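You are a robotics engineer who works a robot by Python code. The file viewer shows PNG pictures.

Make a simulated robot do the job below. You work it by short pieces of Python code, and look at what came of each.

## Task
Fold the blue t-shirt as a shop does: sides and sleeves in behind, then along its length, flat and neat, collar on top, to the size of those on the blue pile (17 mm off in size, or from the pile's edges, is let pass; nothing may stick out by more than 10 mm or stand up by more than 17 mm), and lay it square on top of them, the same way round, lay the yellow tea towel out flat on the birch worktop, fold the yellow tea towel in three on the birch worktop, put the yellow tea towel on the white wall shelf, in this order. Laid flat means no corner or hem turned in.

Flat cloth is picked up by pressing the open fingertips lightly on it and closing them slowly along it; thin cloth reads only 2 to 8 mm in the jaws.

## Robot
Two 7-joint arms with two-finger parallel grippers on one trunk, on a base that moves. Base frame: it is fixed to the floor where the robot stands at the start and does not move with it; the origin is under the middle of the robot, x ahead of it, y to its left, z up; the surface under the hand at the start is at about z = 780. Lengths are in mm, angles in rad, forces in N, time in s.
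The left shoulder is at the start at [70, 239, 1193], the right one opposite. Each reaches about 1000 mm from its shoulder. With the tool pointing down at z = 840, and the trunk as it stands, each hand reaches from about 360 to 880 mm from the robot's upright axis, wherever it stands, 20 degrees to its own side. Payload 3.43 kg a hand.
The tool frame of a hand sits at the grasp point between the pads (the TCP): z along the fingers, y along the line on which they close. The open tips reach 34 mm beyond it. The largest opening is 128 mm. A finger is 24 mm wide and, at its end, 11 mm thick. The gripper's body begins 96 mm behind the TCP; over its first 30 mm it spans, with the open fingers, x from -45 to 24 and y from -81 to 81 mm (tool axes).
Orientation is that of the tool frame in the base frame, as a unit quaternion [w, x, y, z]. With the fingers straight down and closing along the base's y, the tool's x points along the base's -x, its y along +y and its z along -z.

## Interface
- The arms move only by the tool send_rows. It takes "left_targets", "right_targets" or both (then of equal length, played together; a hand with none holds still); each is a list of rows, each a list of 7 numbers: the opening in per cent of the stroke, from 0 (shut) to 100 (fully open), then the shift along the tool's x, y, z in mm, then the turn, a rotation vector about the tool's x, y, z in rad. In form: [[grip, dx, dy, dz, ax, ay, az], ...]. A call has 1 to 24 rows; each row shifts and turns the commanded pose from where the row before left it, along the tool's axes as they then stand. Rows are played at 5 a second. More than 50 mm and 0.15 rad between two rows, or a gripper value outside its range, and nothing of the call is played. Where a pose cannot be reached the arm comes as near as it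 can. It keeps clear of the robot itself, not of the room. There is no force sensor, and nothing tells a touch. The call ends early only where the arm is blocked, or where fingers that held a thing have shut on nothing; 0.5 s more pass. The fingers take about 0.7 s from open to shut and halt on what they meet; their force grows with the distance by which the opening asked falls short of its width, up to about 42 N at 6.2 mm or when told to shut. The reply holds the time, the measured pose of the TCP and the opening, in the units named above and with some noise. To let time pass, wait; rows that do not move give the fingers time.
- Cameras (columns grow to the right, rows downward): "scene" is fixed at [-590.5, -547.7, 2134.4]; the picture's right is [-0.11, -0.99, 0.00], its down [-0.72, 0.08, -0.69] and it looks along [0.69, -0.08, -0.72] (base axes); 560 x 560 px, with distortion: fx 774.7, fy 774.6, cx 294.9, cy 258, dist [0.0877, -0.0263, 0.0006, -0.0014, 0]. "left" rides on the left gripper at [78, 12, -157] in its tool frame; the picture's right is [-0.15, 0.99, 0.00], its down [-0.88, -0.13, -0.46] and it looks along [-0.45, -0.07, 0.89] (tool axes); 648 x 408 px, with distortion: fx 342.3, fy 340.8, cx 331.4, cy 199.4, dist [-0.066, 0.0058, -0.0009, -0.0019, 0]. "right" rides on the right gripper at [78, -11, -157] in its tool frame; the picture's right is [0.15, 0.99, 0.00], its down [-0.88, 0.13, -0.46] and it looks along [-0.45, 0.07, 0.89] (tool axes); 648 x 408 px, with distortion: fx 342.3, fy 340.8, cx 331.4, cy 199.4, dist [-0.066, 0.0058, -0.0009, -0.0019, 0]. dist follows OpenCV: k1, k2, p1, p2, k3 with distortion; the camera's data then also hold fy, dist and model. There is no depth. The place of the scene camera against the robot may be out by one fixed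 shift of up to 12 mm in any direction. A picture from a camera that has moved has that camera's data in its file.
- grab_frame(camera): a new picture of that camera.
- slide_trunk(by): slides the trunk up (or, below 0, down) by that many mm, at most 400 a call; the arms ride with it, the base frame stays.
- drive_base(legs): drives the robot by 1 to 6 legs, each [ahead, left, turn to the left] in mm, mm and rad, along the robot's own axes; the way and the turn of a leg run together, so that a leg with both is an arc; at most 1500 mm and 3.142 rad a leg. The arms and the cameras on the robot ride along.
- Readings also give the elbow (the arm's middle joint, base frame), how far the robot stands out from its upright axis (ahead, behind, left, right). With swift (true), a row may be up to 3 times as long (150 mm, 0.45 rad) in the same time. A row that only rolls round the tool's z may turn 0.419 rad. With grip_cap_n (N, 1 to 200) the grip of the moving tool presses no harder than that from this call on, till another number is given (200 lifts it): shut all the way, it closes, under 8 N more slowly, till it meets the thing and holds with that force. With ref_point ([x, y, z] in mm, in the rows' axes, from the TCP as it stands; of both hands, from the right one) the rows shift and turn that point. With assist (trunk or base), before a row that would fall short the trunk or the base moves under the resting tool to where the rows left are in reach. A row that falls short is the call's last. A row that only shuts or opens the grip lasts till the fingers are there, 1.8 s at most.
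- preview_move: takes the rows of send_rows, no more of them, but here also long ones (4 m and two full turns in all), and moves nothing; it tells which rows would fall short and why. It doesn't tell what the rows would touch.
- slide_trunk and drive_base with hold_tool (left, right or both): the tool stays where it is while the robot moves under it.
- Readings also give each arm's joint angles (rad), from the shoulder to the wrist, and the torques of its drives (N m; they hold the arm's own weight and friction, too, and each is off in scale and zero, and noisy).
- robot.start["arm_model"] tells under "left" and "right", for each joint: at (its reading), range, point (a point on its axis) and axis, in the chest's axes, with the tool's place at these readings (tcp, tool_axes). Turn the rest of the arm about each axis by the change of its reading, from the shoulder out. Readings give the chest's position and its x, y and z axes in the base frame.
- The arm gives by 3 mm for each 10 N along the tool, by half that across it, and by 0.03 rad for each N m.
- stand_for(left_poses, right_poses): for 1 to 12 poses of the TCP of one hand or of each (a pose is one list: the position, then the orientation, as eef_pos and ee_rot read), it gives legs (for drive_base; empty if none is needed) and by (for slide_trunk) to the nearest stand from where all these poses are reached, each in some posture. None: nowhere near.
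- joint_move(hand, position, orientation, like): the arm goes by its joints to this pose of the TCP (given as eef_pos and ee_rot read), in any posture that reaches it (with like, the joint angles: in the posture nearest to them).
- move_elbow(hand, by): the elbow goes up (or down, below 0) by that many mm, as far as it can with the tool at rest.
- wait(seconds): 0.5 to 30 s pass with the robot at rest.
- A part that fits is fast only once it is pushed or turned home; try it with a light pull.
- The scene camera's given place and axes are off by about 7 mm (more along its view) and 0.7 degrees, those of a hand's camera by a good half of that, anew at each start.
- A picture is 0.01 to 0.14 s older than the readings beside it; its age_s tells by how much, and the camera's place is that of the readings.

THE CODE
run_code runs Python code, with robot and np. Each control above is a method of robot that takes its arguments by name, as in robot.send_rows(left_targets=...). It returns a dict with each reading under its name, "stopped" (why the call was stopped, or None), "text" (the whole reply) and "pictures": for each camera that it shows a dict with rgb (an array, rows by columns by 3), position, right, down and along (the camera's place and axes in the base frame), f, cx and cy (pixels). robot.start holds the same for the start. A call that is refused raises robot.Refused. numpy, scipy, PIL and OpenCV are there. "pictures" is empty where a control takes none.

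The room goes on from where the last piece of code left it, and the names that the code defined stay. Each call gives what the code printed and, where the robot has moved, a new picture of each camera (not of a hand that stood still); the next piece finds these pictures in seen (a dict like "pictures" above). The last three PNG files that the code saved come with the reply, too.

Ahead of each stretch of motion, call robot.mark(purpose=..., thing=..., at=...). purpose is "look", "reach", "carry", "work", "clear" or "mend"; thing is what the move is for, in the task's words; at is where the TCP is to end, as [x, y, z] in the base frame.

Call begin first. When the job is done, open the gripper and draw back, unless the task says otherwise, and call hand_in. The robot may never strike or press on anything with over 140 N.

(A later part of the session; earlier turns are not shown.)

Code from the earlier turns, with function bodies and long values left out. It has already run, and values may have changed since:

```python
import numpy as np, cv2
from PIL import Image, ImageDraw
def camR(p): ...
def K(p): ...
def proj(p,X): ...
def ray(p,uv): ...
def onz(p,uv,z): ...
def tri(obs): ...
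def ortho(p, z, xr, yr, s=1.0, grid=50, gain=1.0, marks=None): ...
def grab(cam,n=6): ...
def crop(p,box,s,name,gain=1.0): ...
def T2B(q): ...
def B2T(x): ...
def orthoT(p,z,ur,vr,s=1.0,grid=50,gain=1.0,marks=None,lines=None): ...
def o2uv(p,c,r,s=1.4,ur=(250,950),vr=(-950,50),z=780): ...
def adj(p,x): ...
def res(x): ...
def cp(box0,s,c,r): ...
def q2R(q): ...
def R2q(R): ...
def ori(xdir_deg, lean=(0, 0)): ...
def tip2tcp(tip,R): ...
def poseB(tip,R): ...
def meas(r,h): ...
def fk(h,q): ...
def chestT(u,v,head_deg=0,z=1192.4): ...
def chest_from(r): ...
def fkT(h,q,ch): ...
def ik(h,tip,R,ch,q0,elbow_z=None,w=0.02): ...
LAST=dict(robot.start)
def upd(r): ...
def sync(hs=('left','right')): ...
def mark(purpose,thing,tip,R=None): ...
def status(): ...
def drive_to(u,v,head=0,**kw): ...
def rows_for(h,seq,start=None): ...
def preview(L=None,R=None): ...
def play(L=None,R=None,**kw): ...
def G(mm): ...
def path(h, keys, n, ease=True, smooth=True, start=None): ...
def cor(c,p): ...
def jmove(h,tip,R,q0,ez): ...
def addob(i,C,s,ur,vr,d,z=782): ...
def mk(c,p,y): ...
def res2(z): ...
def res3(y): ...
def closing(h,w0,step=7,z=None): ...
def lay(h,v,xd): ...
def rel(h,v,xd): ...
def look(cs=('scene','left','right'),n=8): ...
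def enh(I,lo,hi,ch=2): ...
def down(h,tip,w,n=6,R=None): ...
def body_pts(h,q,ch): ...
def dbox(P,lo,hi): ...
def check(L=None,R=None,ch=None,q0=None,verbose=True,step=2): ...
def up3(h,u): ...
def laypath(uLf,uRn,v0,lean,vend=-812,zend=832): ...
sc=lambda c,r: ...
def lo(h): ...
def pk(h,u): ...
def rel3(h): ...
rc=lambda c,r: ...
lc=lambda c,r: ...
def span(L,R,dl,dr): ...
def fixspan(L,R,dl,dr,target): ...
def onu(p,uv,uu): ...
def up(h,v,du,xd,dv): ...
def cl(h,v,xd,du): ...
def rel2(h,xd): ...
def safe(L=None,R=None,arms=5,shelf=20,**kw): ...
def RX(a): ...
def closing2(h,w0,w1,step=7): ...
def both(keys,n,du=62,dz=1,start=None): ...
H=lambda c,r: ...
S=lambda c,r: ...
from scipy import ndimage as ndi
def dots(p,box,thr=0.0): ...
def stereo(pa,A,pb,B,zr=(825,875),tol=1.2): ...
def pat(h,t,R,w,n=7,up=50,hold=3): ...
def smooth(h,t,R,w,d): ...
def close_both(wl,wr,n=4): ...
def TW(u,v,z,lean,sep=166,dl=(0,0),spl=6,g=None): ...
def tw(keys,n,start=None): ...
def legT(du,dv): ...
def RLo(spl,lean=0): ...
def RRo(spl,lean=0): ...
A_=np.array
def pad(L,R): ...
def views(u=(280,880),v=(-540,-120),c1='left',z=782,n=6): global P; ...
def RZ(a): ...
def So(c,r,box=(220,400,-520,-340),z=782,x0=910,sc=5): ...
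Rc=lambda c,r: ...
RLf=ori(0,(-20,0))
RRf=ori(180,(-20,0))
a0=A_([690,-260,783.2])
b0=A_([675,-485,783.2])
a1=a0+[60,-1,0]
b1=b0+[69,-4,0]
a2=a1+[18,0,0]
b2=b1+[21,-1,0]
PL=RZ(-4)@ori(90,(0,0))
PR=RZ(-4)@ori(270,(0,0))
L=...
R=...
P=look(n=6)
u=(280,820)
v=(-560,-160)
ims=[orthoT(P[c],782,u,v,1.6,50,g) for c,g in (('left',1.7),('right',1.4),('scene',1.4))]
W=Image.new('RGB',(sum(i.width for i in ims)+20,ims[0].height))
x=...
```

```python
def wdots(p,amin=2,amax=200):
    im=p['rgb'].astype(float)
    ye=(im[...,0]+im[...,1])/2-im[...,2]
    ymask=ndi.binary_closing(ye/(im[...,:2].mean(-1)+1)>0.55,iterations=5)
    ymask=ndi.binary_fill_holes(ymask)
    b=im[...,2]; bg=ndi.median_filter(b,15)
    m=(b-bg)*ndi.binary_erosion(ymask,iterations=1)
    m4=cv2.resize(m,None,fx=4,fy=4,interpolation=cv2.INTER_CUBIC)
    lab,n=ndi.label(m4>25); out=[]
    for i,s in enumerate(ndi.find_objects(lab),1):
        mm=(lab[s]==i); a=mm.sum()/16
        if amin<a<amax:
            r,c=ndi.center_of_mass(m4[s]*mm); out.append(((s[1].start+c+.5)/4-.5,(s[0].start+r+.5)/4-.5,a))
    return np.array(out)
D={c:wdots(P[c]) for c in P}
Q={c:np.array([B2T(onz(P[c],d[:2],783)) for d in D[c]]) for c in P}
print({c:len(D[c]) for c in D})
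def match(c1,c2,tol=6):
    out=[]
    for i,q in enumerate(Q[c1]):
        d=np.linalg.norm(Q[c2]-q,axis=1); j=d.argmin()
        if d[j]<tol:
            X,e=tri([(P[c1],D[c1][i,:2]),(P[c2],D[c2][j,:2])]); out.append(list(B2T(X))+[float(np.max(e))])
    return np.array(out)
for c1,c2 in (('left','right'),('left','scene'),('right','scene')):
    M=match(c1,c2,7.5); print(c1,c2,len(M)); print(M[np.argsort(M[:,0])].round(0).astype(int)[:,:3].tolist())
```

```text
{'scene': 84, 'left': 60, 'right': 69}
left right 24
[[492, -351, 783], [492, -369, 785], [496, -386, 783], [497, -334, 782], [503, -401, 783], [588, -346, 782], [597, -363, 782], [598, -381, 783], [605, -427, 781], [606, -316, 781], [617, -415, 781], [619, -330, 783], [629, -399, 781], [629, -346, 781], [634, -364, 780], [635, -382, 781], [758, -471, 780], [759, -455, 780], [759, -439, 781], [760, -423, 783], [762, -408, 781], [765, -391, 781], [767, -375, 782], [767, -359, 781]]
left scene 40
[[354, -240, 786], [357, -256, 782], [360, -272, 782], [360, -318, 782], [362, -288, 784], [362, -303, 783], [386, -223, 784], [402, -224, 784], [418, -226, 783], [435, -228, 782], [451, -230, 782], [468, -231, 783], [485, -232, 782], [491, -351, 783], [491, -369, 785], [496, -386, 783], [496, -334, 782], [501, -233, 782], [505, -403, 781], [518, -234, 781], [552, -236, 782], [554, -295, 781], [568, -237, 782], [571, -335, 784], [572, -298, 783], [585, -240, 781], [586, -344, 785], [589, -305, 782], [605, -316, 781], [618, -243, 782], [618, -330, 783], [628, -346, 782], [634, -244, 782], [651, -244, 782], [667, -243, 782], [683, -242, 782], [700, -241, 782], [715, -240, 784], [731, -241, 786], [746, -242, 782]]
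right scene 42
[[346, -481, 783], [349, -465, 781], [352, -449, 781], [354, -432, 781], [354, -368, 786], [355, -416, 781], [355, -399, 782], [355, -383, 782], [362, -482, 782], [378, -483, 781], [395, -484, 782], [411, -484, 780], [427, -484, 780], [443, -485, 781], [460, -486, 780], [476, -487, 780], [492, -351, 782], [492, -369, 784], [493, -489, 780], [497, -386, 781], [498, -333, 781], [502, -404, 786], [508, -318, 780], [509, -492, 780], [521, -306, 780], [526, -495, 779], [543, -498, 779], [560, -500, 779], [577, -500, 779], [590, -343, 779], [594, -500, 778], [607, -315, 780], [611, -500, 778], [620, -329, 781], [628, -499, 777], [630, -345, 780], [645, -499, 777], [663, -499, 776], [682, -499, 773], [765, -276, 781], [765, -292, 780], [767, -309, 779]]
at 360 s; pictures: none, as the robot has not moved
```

```python
for lv in (0,6,10,15):
    PL=RZ(-2)@ori(90,(0,lv)); PR=RZ(-2)@ori(270,(0,-lv))
    pl=A_([634,-261,779.5]); pr=A_([628,-482,779.5])
    L=path('left',[(A_([560,-259,830.]),PL,G(52)),(pl+[-10,0,16],PL,G(52)),(pl+[0,0,6],PL,G(52))],9)+[(pl,PL,G(52))]
    R=path('right',[(A_([552,-472,830.]),PR,G(52)),(pr+[-10,0,16],PR,G(52)),(pr+[0,0,6],PR,G(52))],9)+[(pr,PR,G(52))]
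    print(lv); check(L,R,step=1)
for lean in (-35,-45,-55):
    L=path('left',[(A_([385,-245,800.]),ori(90,(lean,0)),0)],10); R=path('right',[(A_([380,-465,800.]),ori(270,(lean,0)),0)],10)
    print(lean); check(L,R); preview(L,R)
```

```text
0
{'arms': 101, 'shelfL': 36, 'shelfR': 39, 'wall': 182, 'err': 0} {'left': [1.42, 0.25, -1.71, 1.13, 1.51, -1.35, -0.71], 'right': [1.24, 0.38, -1.36, 1.23, 1.25, -1.54, -0.71]}
6
{'arms': 108, 'shelfL': 46, 'shelfR': 40, 'wall': 182, 'err': 0} {'left': [1.39, 0.3, -1.66, 1.15, 1.54, -1.29, -0.76], 'right': [1.21, 0.43, -1.31, 1.25, 1.3, -1.49, -0.75]}
10
{'arms': 112, 'shelfL': 57, 'shelfR': 43, 'wall': 181, 'err': 0} {'left': [1.37, 0.34, -1.63, 1.17, 1.57, -1.26, -0.79], 'right': [1.19, 0.45, -1.27, 1.26, 1.33, -1.45, -0.79]}
15
{'arms': 117, 'shelfL': 74, 'shelfR': 47, 'wall': 181, 'err': 0} {'left': [1.35, 0.37, -1.6, 1.18, 1.61, -1.21, -0.84], 'right': [1.16, 0.48, -1.23, 1.27, 1.37, -1.41, -0.83]}
-35
{'arms': 101, 'shelfL': 129, 'shelfR': 137, 'wall': 345, 'err': 0} {'left': [1.29, 0.45, -1.95, 2.45, 0.48, -1.76, 0.48], 'right': [1.0, 0.6, -1.65, 2.5, 0.36, -1.85, 0.18]}
-45
{'arms': 101, 'shelfL': 130, 'shelfR': 138, 'wall': 346, 'err': 1} {'left': [1.23, 0.41, -2.05, 2.47, 0.23, -1.9, 0.52], 'right': [0.96, 0.58, -1.78, 2.51, 0.06, -1.92, 0.2]}
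-55
{'arms': 101, 'shelfL': 131, 'shelfR': 139, 'wall': 347, 'err': 0} {'left': [0.96, 0.46, -1.93, 2.45, -0.18, -2.01, 0.24], 'right': [0.92, 0.56, -1.92, 2.49, -0.24, -1.97, 0.21]}
at 360 s; pictures: scene
```

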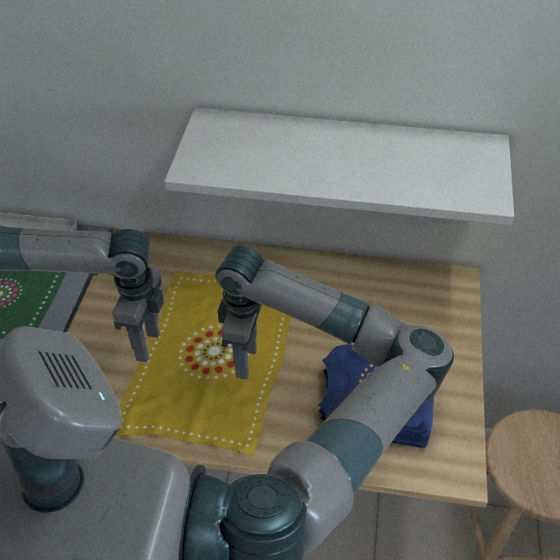

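```python
PL=RZ(-2)@ori(90,(0,0)); PR=RZ(-2)@ori(270,(0,0))
pl=A_([634,-262,779.5]); pr=A_([628,-481,779.3])
upd(robot.wait(seconds=1.0))
L=path('left',[(A_([560,-259,830.]),PL,G(52)),(pl+[-8,0,16],PL,G(52)),(pl+[0,0,6],PL,G(52))],9)+[(pl+[0,0,2],PL,G(52)),(pl,PL,G(52))]
R=path('right',[(A_([552,-472,830.]),PR,G(52)),(pr+[-8,0,16],PR,G(52)),(pr+[0,0,6],PR,G(52))],9)+[(pr+[0,0,2],PR,G(52)),(pr,PR,G(52))]
safe(L,R)
mark('reach','yellow tea towel',pl,PL)
play(L,R); status()
close_both(52,52,6); status()
def v3(u=(280,820),v=(-560,-160),z=782,n=6,s=1.6):
    global P
    P=look(n=n)
    ims=[orthoT(P[c],z,u,v,s,50,g) for c,g in (('left',1.7),('right',1.4),('scene',1.4))]
    W=Image.new('RGB',(sum(i.width for i in ims)+20,ims[0].height)); x=0
    for i in ims: W.paste(i,(x,0)); x+=i.width+10
    W.save('a.png')
    crop(P['left'],(0,0,648,408),2,'b.png',1.6); crop(P['right'],(0,0,648,408),2,'c.png',1.4)
v3()
```

```text
{'arms': 101, 'shelfL': 34, 'shelfR': 37, 'wall': 182, 'err': 0} {'left': [1.42, 0.25, -1.71, 1.13, 1.51, -1.35, -0.71], 'right': [1.24, 0.38, -1.36, 1.23, 1.25, -1.54, -0.71]}
every row is in reach
left: tip [ 633.7 -262.   781.3] open 52.0 q [1.417, 0.257, -1.7, 1.152, 1.496, -1.356, -0.698] elbow [ 401.  -24. 1128.] err [-0.3  0.   1.8] [ 0.2 -0.1 -0.1]
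right: tip [ 628.  -480.9  781.8] open 51.0 q [1.236, 0.38, -1.346, 1.251, 1.239, -1.56, -0.698] elbow [ 375. -710. 1069.] err [0.  0.1 2.5] [-0.2 -0.1  0.1]
base [ -79.2 -340. ] 0.32 chest z 1196.4 t 363.8
left: tip [ 633.7 -262.3  781.3] open 2.6 q [1.415, 0.257, -1.696, 1.15, 1.496, -1.358, -0.7] elbow [ 401.  -23. 1127.] err [-0.3 -0.3  1.8] [ 0.2  0.  -0.1]
right: tip [ 628.8 -480.6  781.8] open 2.9 q [1.234, 0.38, -1.342, 1.248, 1.241, -1.559, -0.705] elbow [ 375. -709. 1068.] err [0.8 0.4 2.5] [0.  0.  0.3]
base [ -79.2 -340. ] 0.32 chest z 1196.2 t 372.2
at 372 s; pictures: scene, right, left, a.png, b.png, c.png
```

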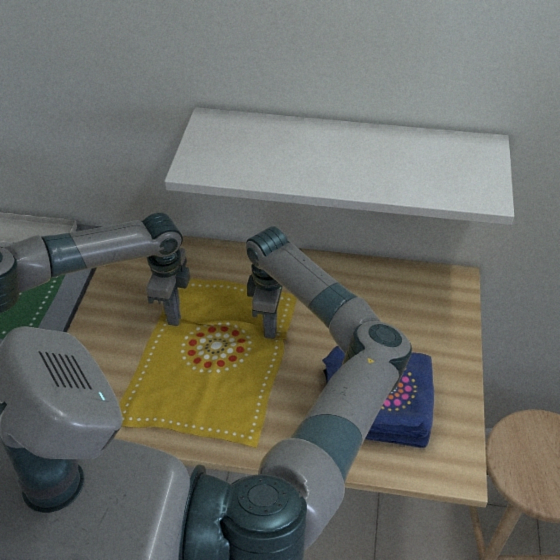

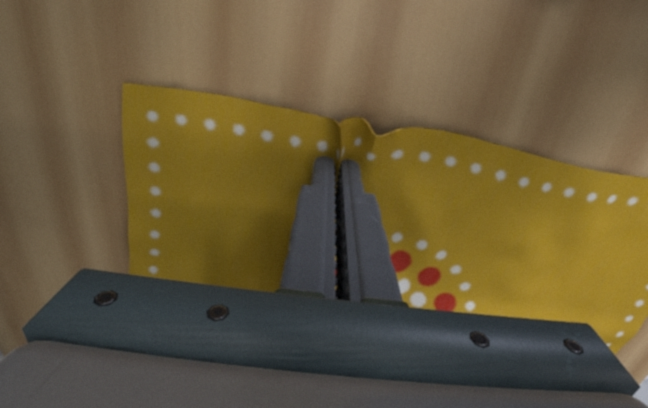

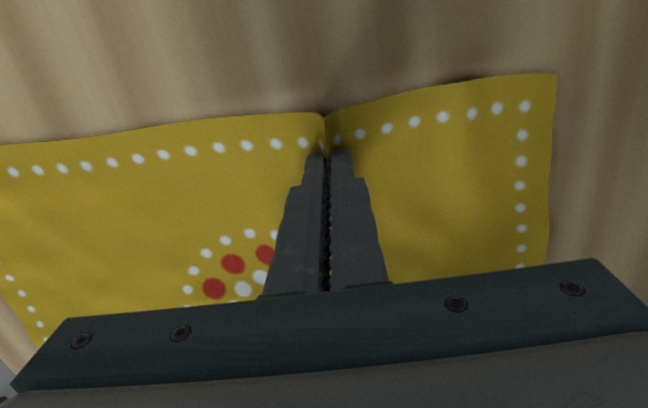

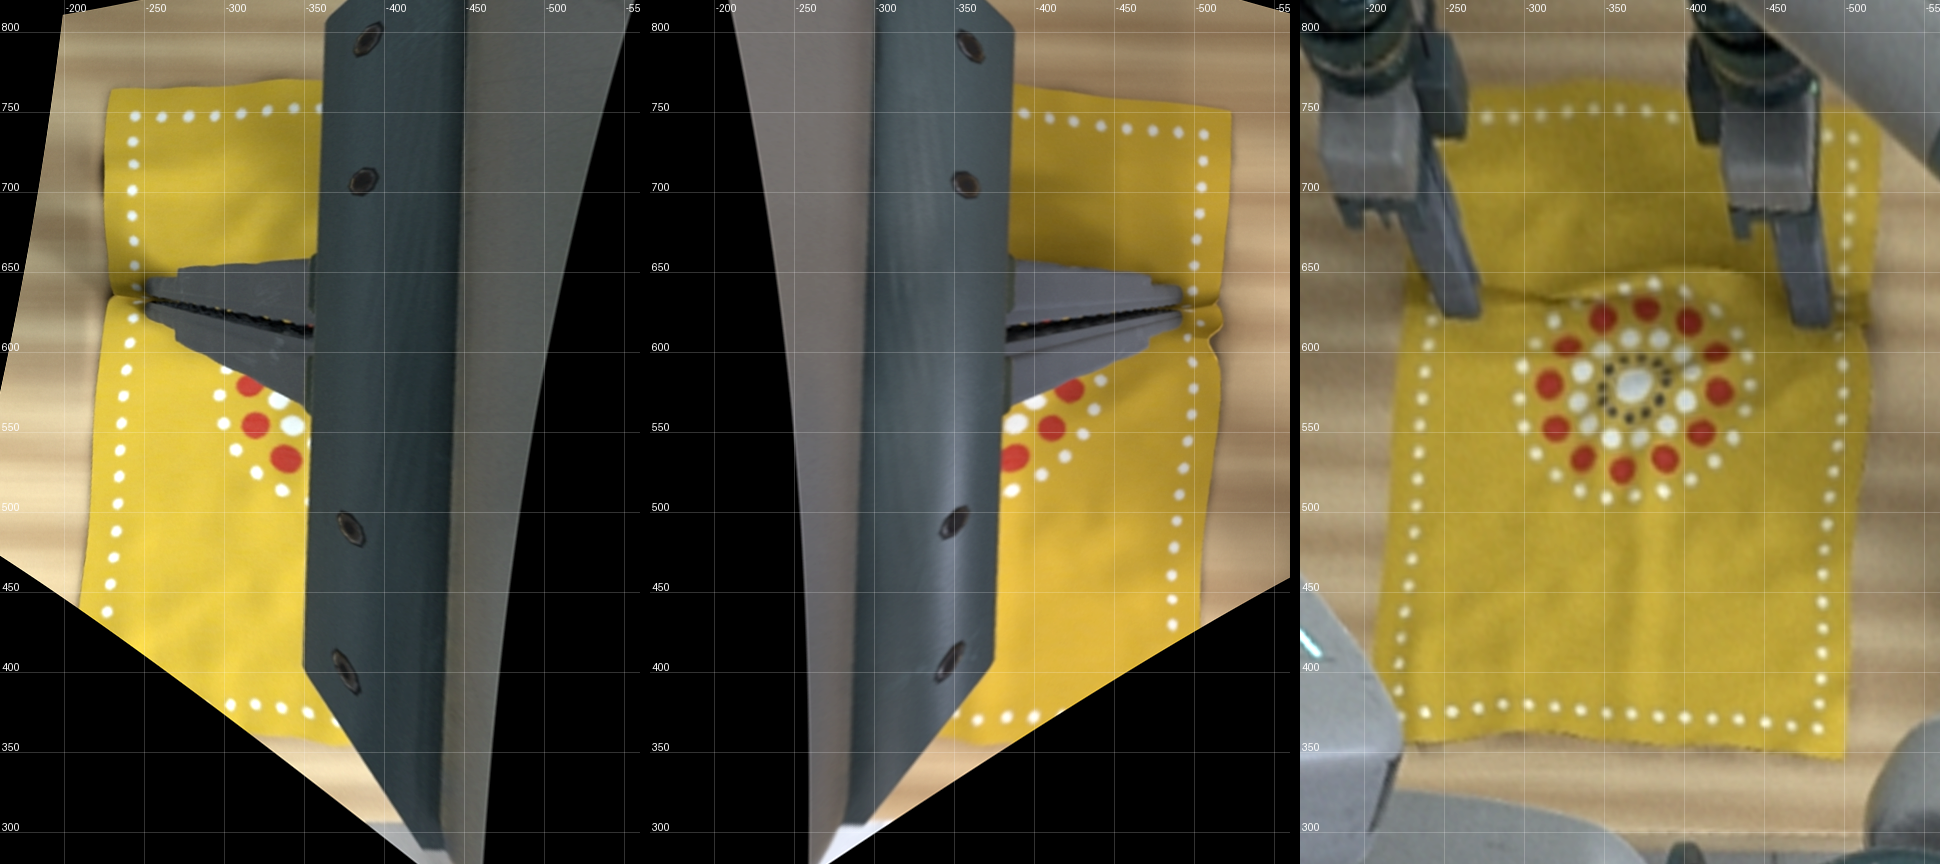

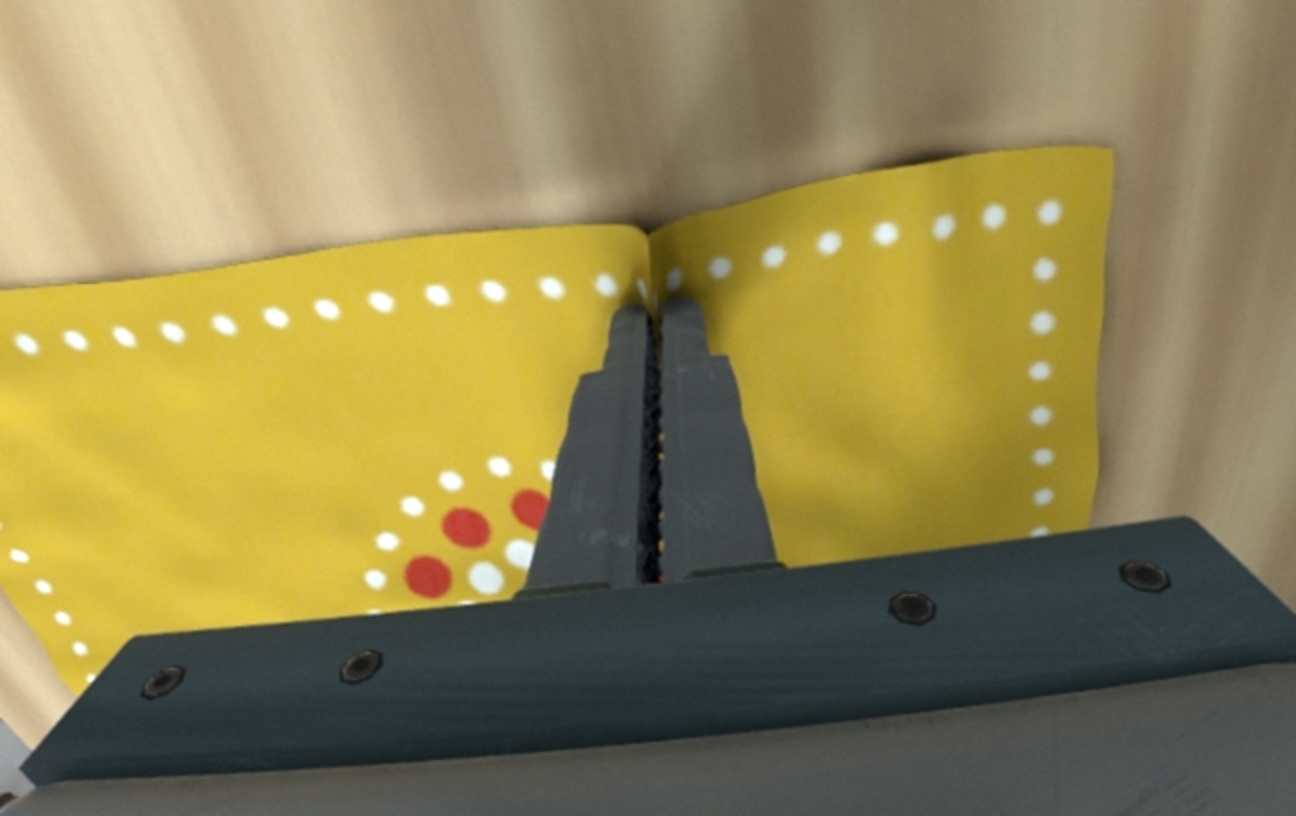

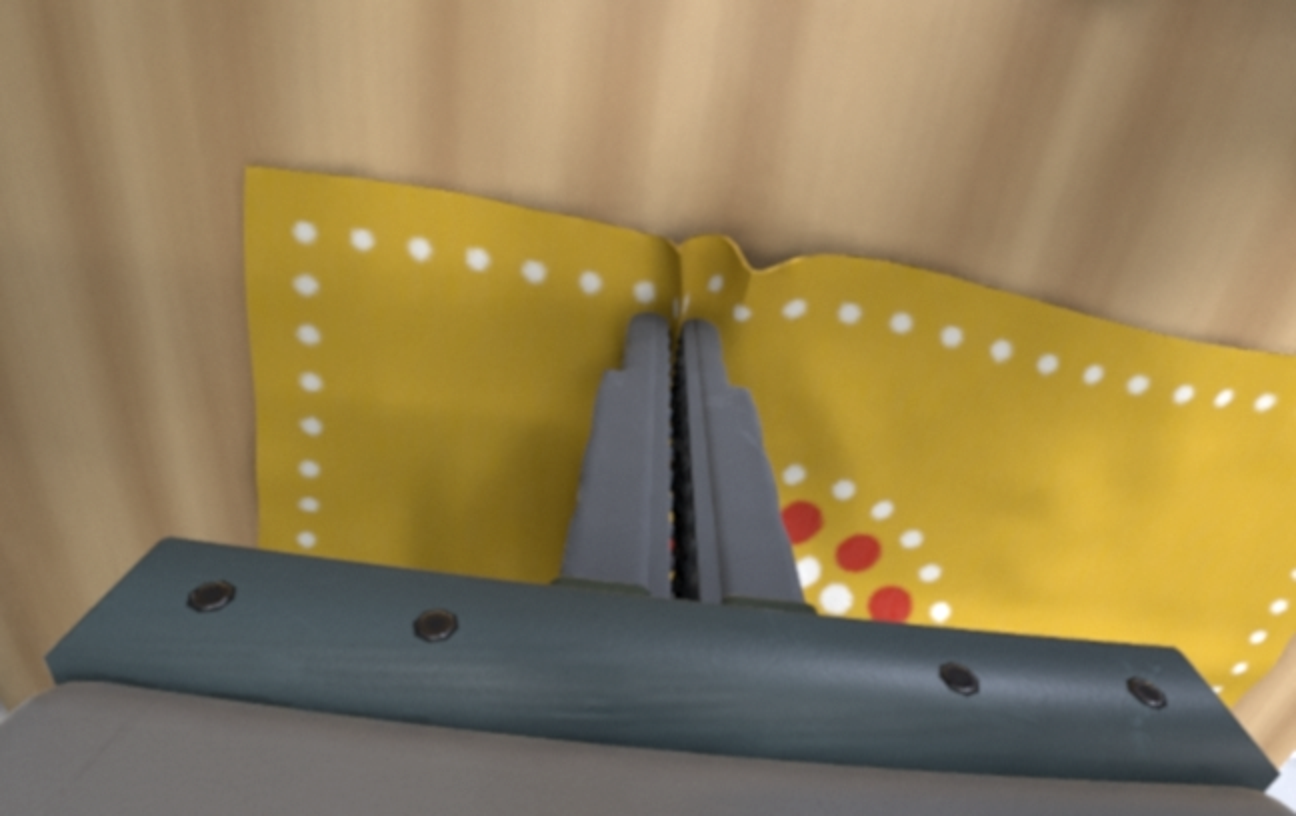

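```python
print([j['range'] for j in robot.start['arm_model']['left']['joints']] if 'joints' in robot.start['arm_model']['left'] else robot.start['arm_model']['left'].keys())
el=A_([373,-246,782.]); er=A_([367,-467,782.])
pl0=A_([634,-262,782.]); pr0=A_([628,-481,782.])
def fk_(f,h,lean):
    return ((pl0+(el-pl0)*f+[0,0,h],RZ(-2)@ori(90,(lean,0)),0),(pr0+(er-pr0)*f+[0,0,h],RZ(-2)@ori(270,(lean,0)),0))
K=[fk_(*k) for k in [(0.025,10,-2),(0.13,50,-9),(0.30,98,-15),(0.5,120,-19),(0.70,108,-24),(0.84,76,-29)]]
L=path('left',[k[0] for k in K],22); R=path('right',[k[1] for k in K],22)
K2=[fk_(*k) for k in [(0.95,40,-33),(1.0,14,-36)]]
L2=path('left',[k[0] for k in K2],6,start=L[-1]); R2=path('right',[k[1] for k in K2],6,start=R[-1])
check(L+L2,R+R2,step=1); print(preview(L[1::2]+L2,R[1::2]+R2))
print(span(L,R,0,0).round(1))
```

```text
dict_keys(['at', 'range', 'point', 'axis', 'slides', 'tcp', 'tool_axes'])
{'arms': 115, 'shelfL': 42, 'shelfR': 44, 'wall': 187, 'err': 2} {'left': [1.29, 0.44, -2.0, 2.48, 0.43, -1.77, 0.5], 'right': [0.94, 0.58, -1.63, 2.51, 0.3, -1.93, 0.19]}
right hand would fall short: row 16 (row 16: joint 4 at its end (1 is at the shoulder); short by 15.0 mm and 0.035 rad; another posture of the arm reaches the last pose; with assist the robot looks for a place from which the rows are in reach)
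[219.1 219.2 219.2 219.3 219.3 219.4 219.5 219.5 219.6 219.7 219.8 219.9 220.  220.1 220.2 220.3 220.4 220.5 220.6 220.7 220.7 220.8]
at 372 s; pictures: scene
```

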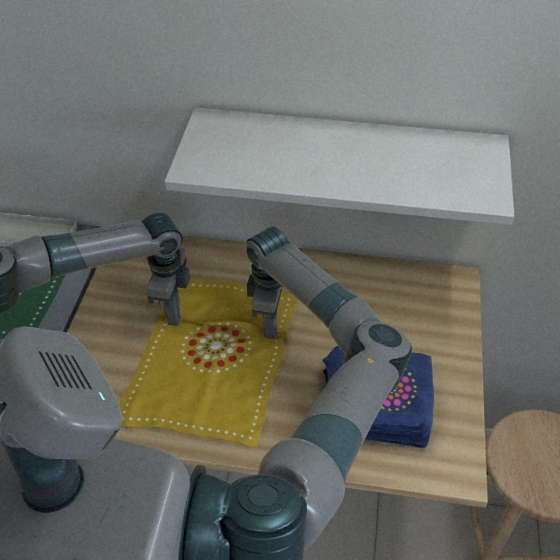

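```python
print(robot.start['arm_model']['left']['range'], robot.start['arm_model']['right']['range'])
for dz in (0,80,140,200):
    for lean in (-36,-50):
        Kx=[fk_(*k) for k in [(0.70,108,-24),(0.84,76,lean*0.8),(0.95,40,lean*0.93),(1.0,14,lean),(1.12,45,lean)]]
        s=fk_(0.5,120,-19)
        Lx=path('left',[k[0] for k in Kx],14,start=s[0]); Rx=path('right',[k[1] for k in Kx],14,start=s[1])
        print(dz,lean,end=' '); check(Lx,Rx,ch=chestT(-79,-340,0.3,1196+dz),step=1)
```

```text
[[-1.15192, 2.96706], [-0.40143, 2.56563], [-2.56563, 2.56563], [0.03491, 2.51327], [-2.86234, 2.86234], [-2.00713, 2.00713], [-3.00197, 3.00197]] [[-1.15192, 2.96706], [-0.40143, 2.56563], [-2.56563, 2.56563], [0.03491, 2.51327], [-2.86234, 2.86234], [-2.00713, 2.00713], [-3.00197, 3.00197]]
0 -36 {'arms': 60, 'shelfL': 148, 'shelfR': 153, 'wall': 375, 'err': 27} {'left': [1.12, 0.41, -1.75, 2.51, 0.5, -2.01, 0.36], 'right': [1.18, 0.43, -1.82, 2.51, 0.56, -2.01, 0.5]}
0 -50 {'arms': 56, 'shelfL': 152, 'shelfR': 156, 'wall': 378, 'err': 27} {'left': [1.5, -0.05, -2.49, 2.51, 0.46, -2.01, 1.2], 'right': [0.13, 0.35, -1.09, 2.51, -0.64, -1.89, -0.66]}
80 -36 {'arms': 116, 'shelfL': 148, 'shelfR': 153, 'wall': 375, 'err': 0} {'left': [1.05, 0.47, -1.95, 2.44, 0.23, -1.83, 0.38], 'right': [0.77, 0.59, -1.67, 2.48, 0.1, -1.9, 0.14]}
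80 -50 {'arms': 116, 'shelfL': 152, 'shelfR': 156, 'wall': 378, 'err': 0} {'left': [0.96, 0.42, -2.11, 2.42, -0.15, -1.97, 0.4], 'right': [0.7, 0.57, -1.83, 2.45, -0.32, -1.95, 0.14]}
140 -36 {'arms': 116, 'shelfL': 148, 'shelfR': 153, 'wall': 375, 'err': 0} {'left': [0.93, 0.49, -1.96, 2.31, 0.1, -1.73, 0.33], 'right': [0.66, 0.61, -1.67, 2.35, -0.02, -1.76, 0.11]}
140 -50 {'arms': 116, 'shelfL': 152, 'shelfR': 156, 'wall': 378, 'err': 0} {'left': [0.84, 0.46, -2.08, 2.27, -0.26, -1.83, 0.37], 'right': [0.58, 0.59, -1.79, 2.29, -0.41, -1.78, 0.15]}
200 -36 {'arms': 116, 'shelfL': 148, 'shelfR': 153, 'wall': 375, 'err': 0} {'left': [0.82, 0.5, -1.95, 2.16, -0.0, -1.6, 0.3], 'right': [0.56, 0.61, -1.66, 2.19, -0.11, -1.61, 0.1]}
200 -50 {'arms': 116, 'shelfL': 152, 'shelfR': 156, 'wall': 378, 'err': 0} {'left': [0.73, 0.47, -2.05, 2.1, -0.35, -1.7, 0.37], 'right': [0.48, 0.59, -1.75, 2.12, -0.48, -1.63, 0.18]}
at 372 s; pictures: none, as the robot has not moved
```

```python
K=[fk_(*k) for k in [(0.025,10,-2),(0.13,50,-9),(0.30,96,-15),(0.5,118,-19)]]
L=path('left',[k[0] for k in K],15); R=path('right',[k[1] for k in K],15)
safe(L,R)
mark('work','yellow tea towel',el+[0,0,14],RZ(-2)@ori(90,(-40,0)))
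play(L,R); status()
assert LAST is not None
r=upd(robot.slide_trunk(by=140,hold_tool='both')); 
status()
v3()
```

```text
{'arms': 115, 'shelfL': 43, 'shelfR': 46, 'wall': 187, 'err': 0} {'left': [1.58, 0.51, -1.7, 2.06, 1.18, -1.45, -0.02], 'right': [1.27, 0.61, -1.31, 2.12, 1.07, -1.73, -0.13]}
every row is in reach
left: tip [ 503.1 -254.2  899.7] open 2.6 q [1.607, 0.513, -1.73, 2.07, 1.194, -1.426, -0.002] elbow [ 374.   81. 1205.] err [-0.4 -0.2 -0.3] [ 0.1  0.2 -0. ]
right: tip [ 497.3 -473.9  899.2] open 2.1 q [1.286, 0.606, -1.33, 2.129, 1.073, -1.733, -0.112] elbow [ 345. -798. 1100.] err [-0.2  0.1 -0.8] [-0.2  0.1  0. ]
base [ -79.2 -340. ] 0.32 chest z 1196.1 t 375.7
left: tip [ 503.4 -254.7  898.6] open 2.6 q [1.395, 0.48, -1.862, 1.963, 0.923, -1.288, 0.04] elbow [ 371.   69. 1257.] err [-0.1 -0.7 -1.4] [-0.2 -0.1  0. ]
right: tip [ 497.3 -473.5  898.4] open 2.1 q [1.094, 0.604, -1.478, 2.021, 0.805, -1.532, -0.131] elbow [ 318. -797. 1168.] err [-0.2  0.5 -1.6] [-0.2 -0.1  0. ]
base [ -79.2 -340. ] 0.32 chest z 1335.2 t 378.6
at 379 s; pictures: scene, right, left, a.png, b.png, c.png
```

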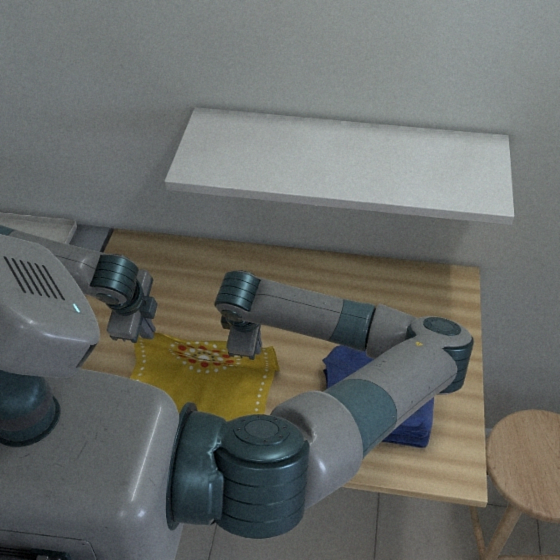

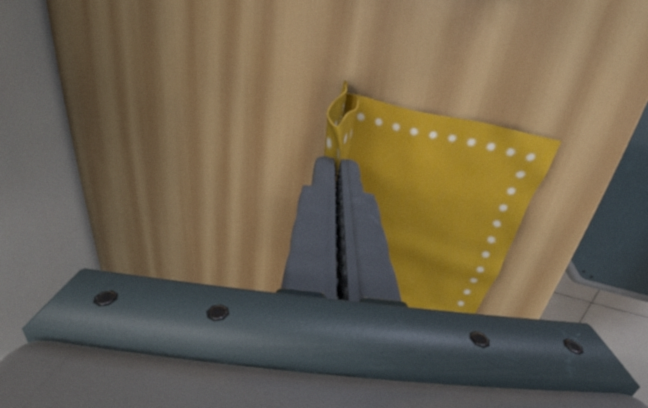

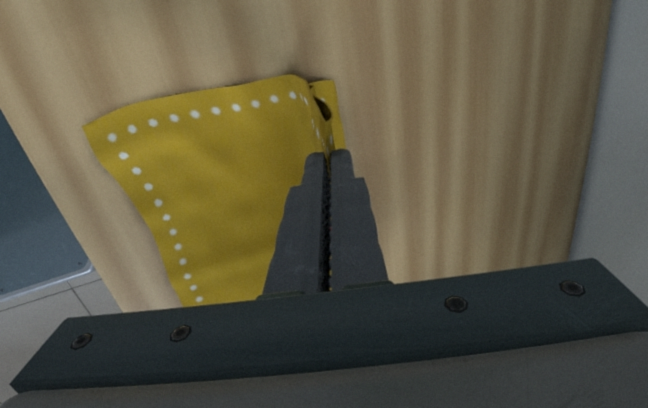

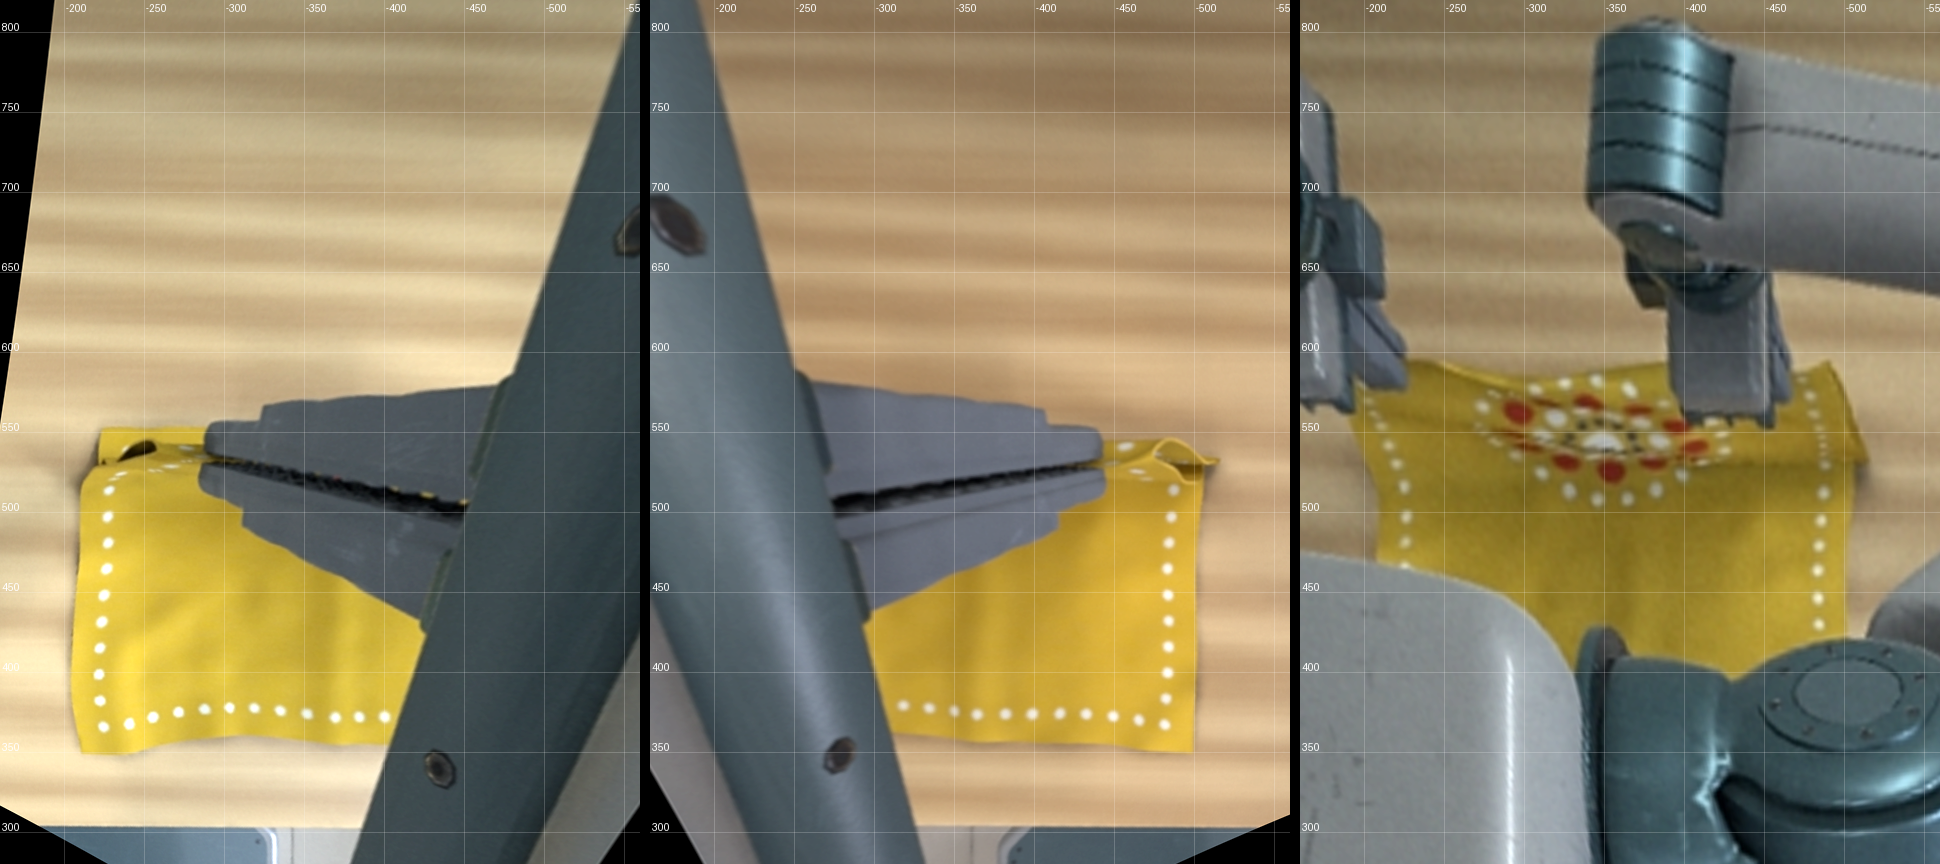

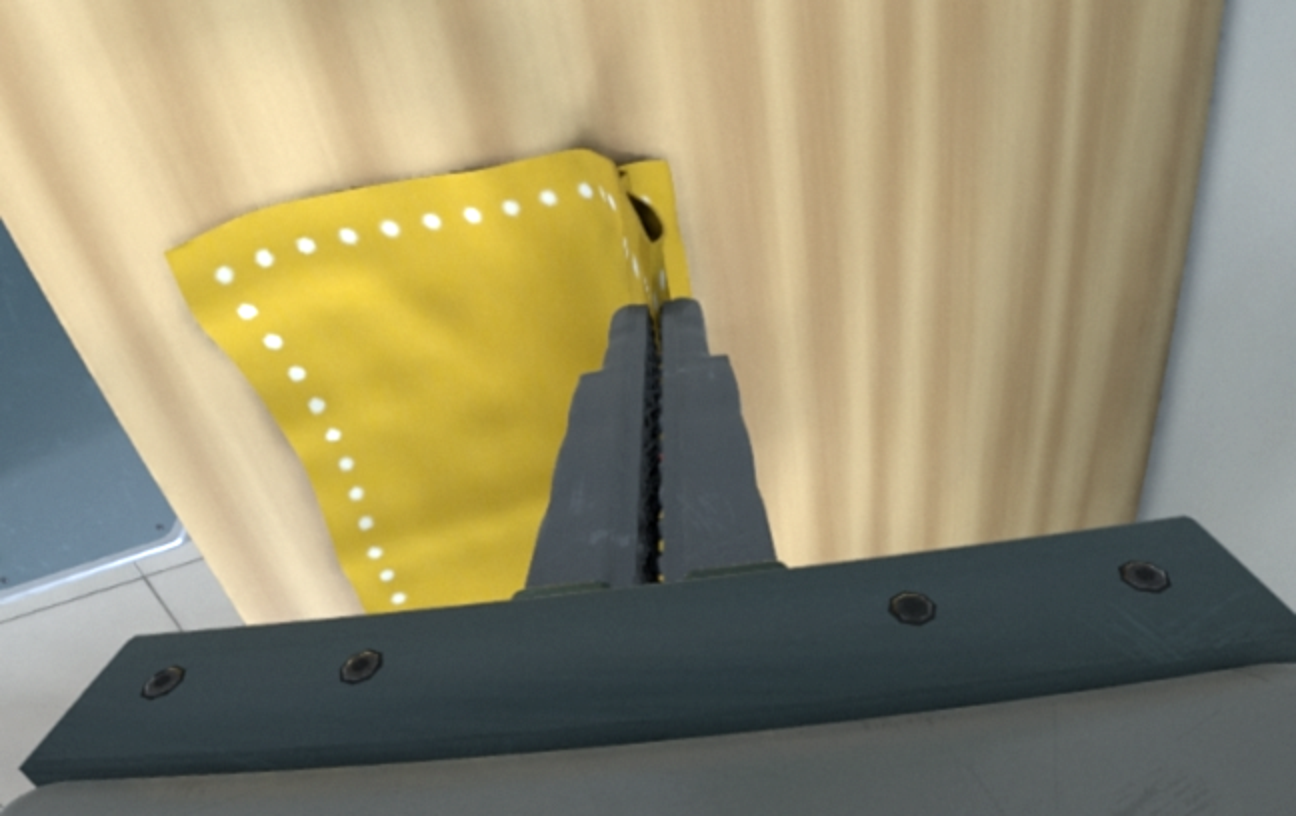

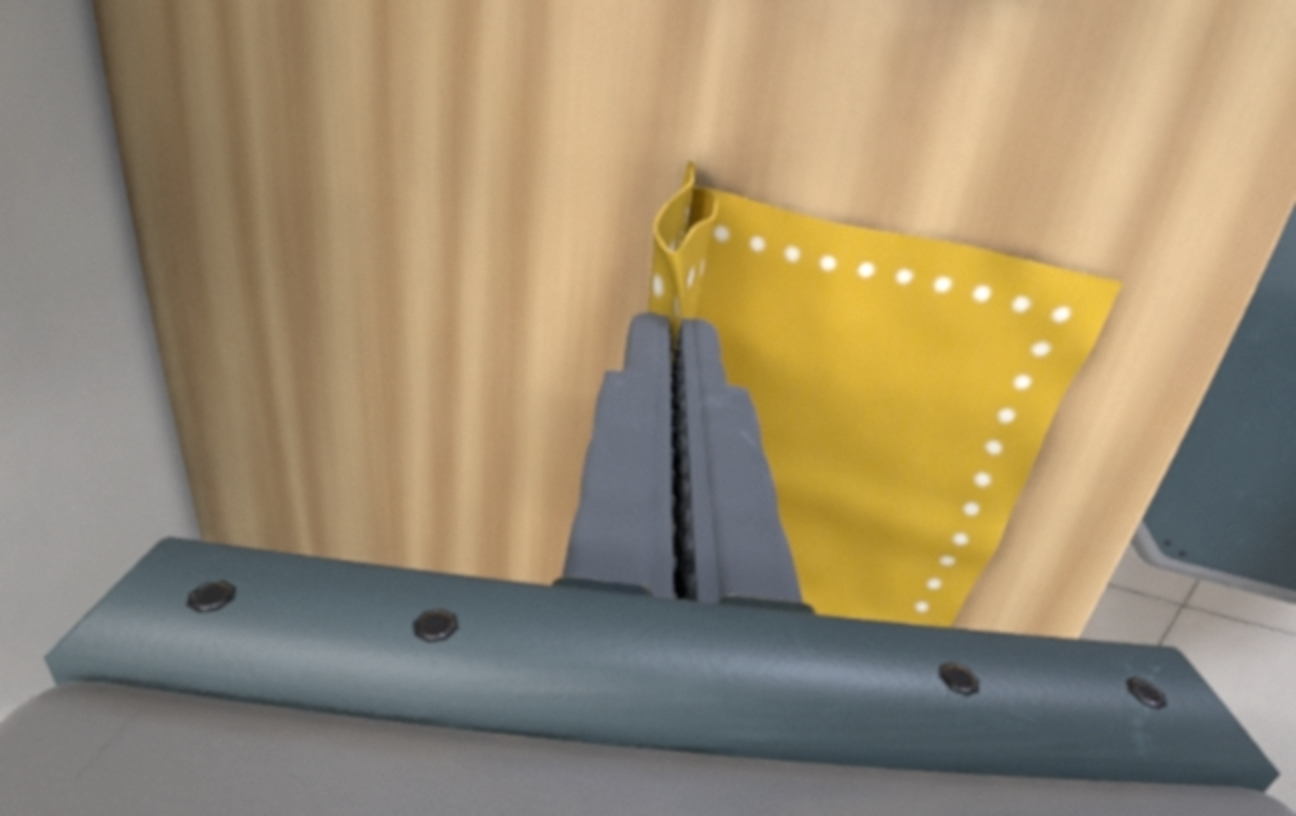

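```python
sync()
el=A_([373,-245,782.]); er=A_([373,-467,782.])
K=[fk_(*k) for k in [(0.68,110,-24),(0.83,78,-31),(0.94,42,-37),(0.995,17,-42)]]
L=path('left',[k[0] for k in K],15); R=path('right',[k[1] for k in K],15)
safe(L,R)
play(L,R); status()
v3((280,620),s=1.6)
```

```text
{'arms': 115, 'shelfL': 147, 'shelfR': 152, 'wall': 373, 'err': 0} {'left': [1.02, 0.44, -2.14, 2.19, 0.0, -1.65, 0.49], 'right': [0.74, 0.59, -1.8, 2.2, -0.12, -1.65, 0.21]}
every row is in reach
left: tip [ 373.5 -244.3  800.4] open 2.6 q [1.025, 0.433, -2.159, 2.192, 0.002, -1.66, 0.497] elbow [ 317.   54. 1114.] err [-0.8  0.8  1.4] [ 0.2 -0.1  0.1]
right: tip [ 374.5 -466.8  800.2] open 2.1 q [0.74, 0.588, -1.801, 2.21, -0.117, -1.656, 0.216] elbow [ 234. -792. 1056.] err [0.2 0.3 1.2] [ 0.1  0.1 -0.1]
base [ -79.2 -340. ] 0.32 chest z 1336.5 t 382.3
at 382 s; pictures: scene, right, left, a.png, b.png, c.png
```

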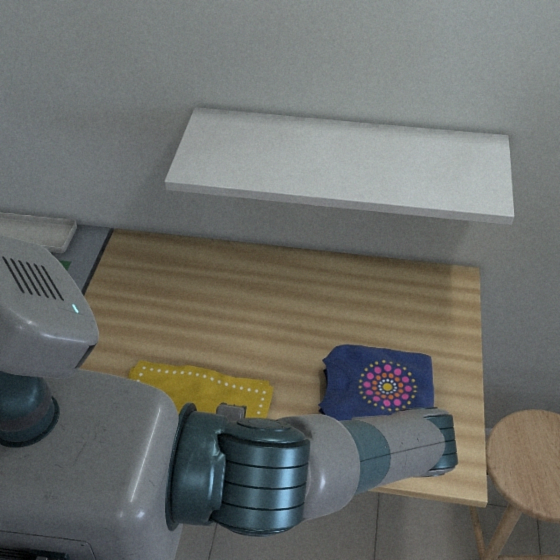

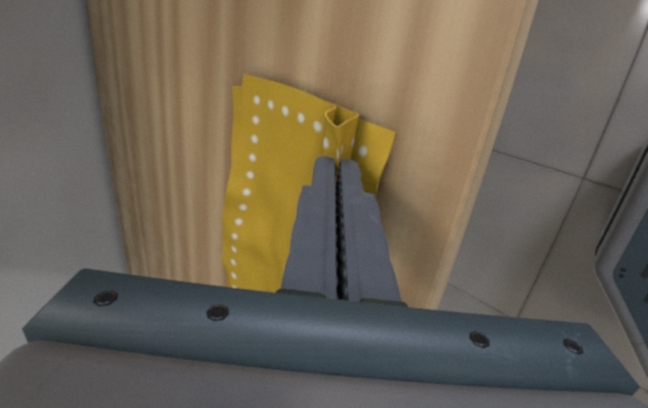

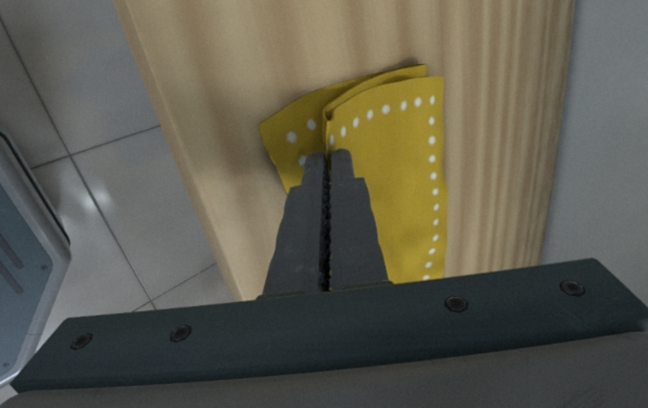

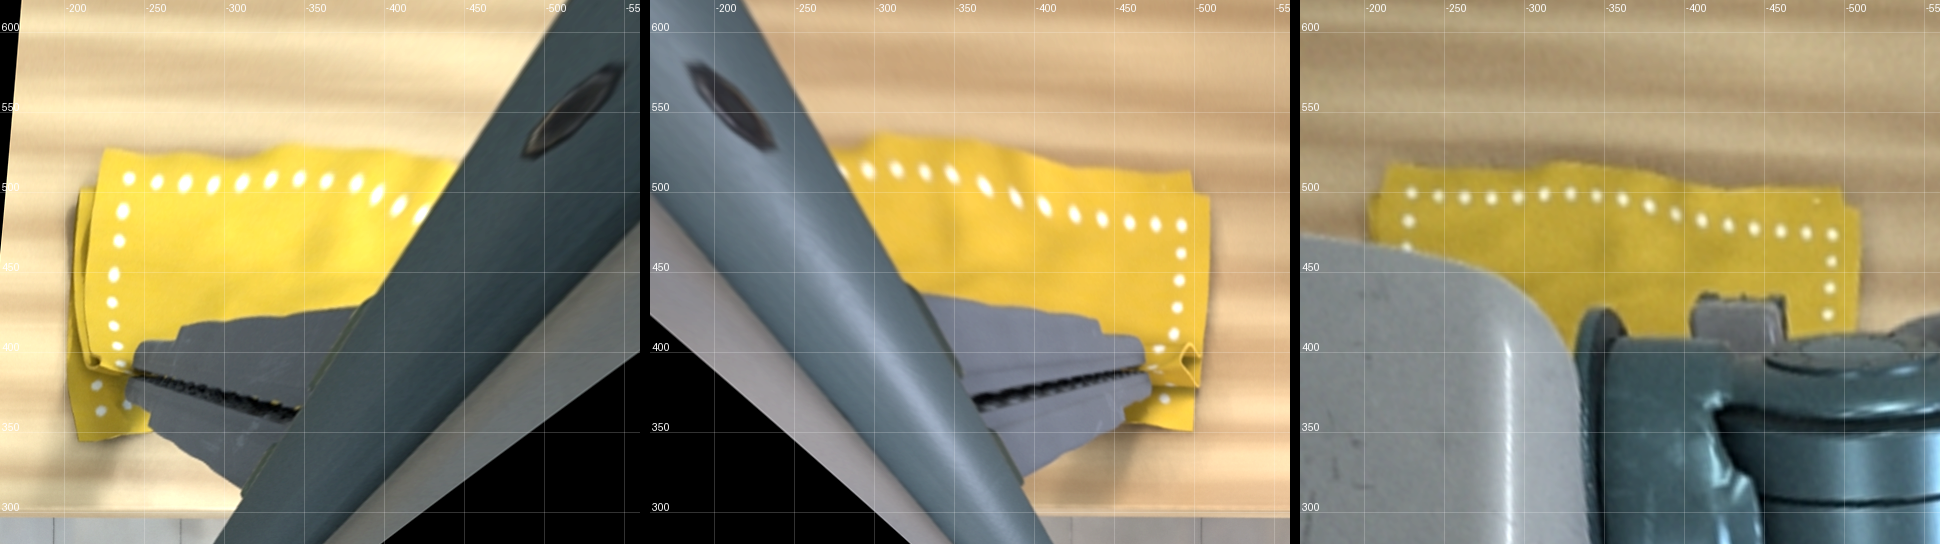

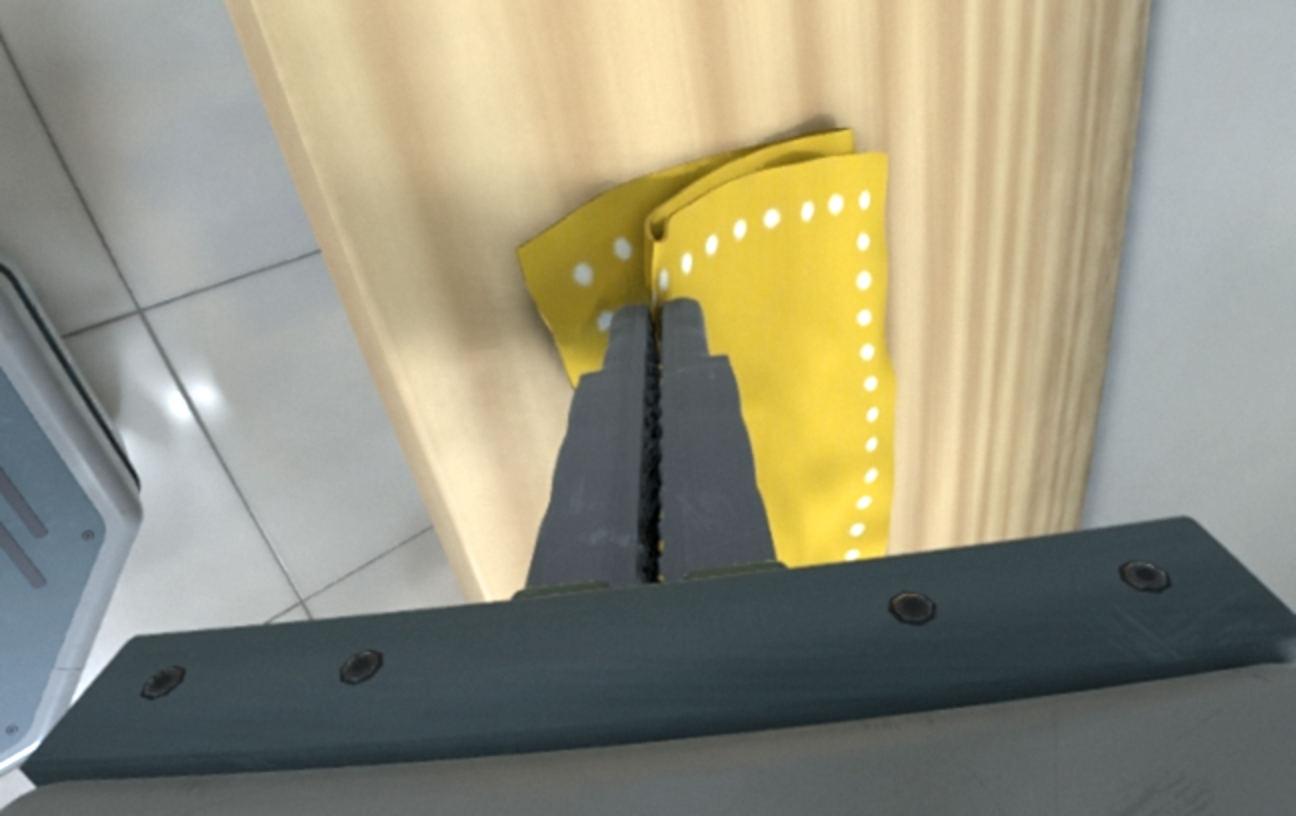

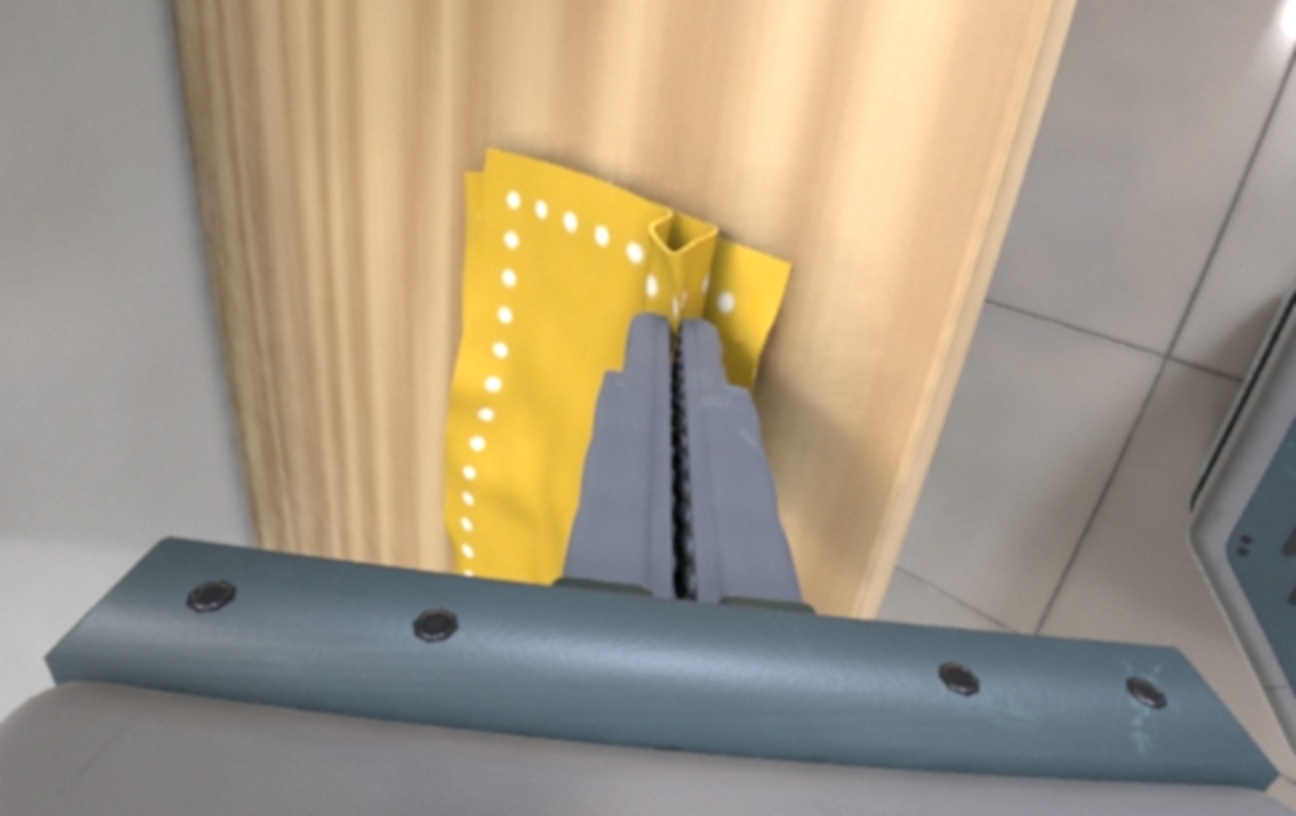

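```python
crop(P['scene'],(115,345,295,425),9,'a.png',1.4)
for nm,c,px in (('Ltop','left',(886,154)),('Lfold','left',(850,129)),('Rtop','right',(488,149)),('Rfold','right',(466,172)),('Lnear','left',(519,248)),('Rnear','right',(791,264))):
    print(nm,[B2T(onz(P[c],H(*px),z)).round(0)[:2].tolist() for z in (782,786,790,794)])
```

```text
Traceback (most recent call last):
  File "code141", line 3, in <module>
    print(nm,[B2T(onz(P[c],H(*px),z)).round(0)[:2].tolist() for z in (782,786,790,794)])
                  ~~~^^^^^^^^^^^^^^^
TypeError: 'list' object is not callable
at 382 s; pictures: a.png
```

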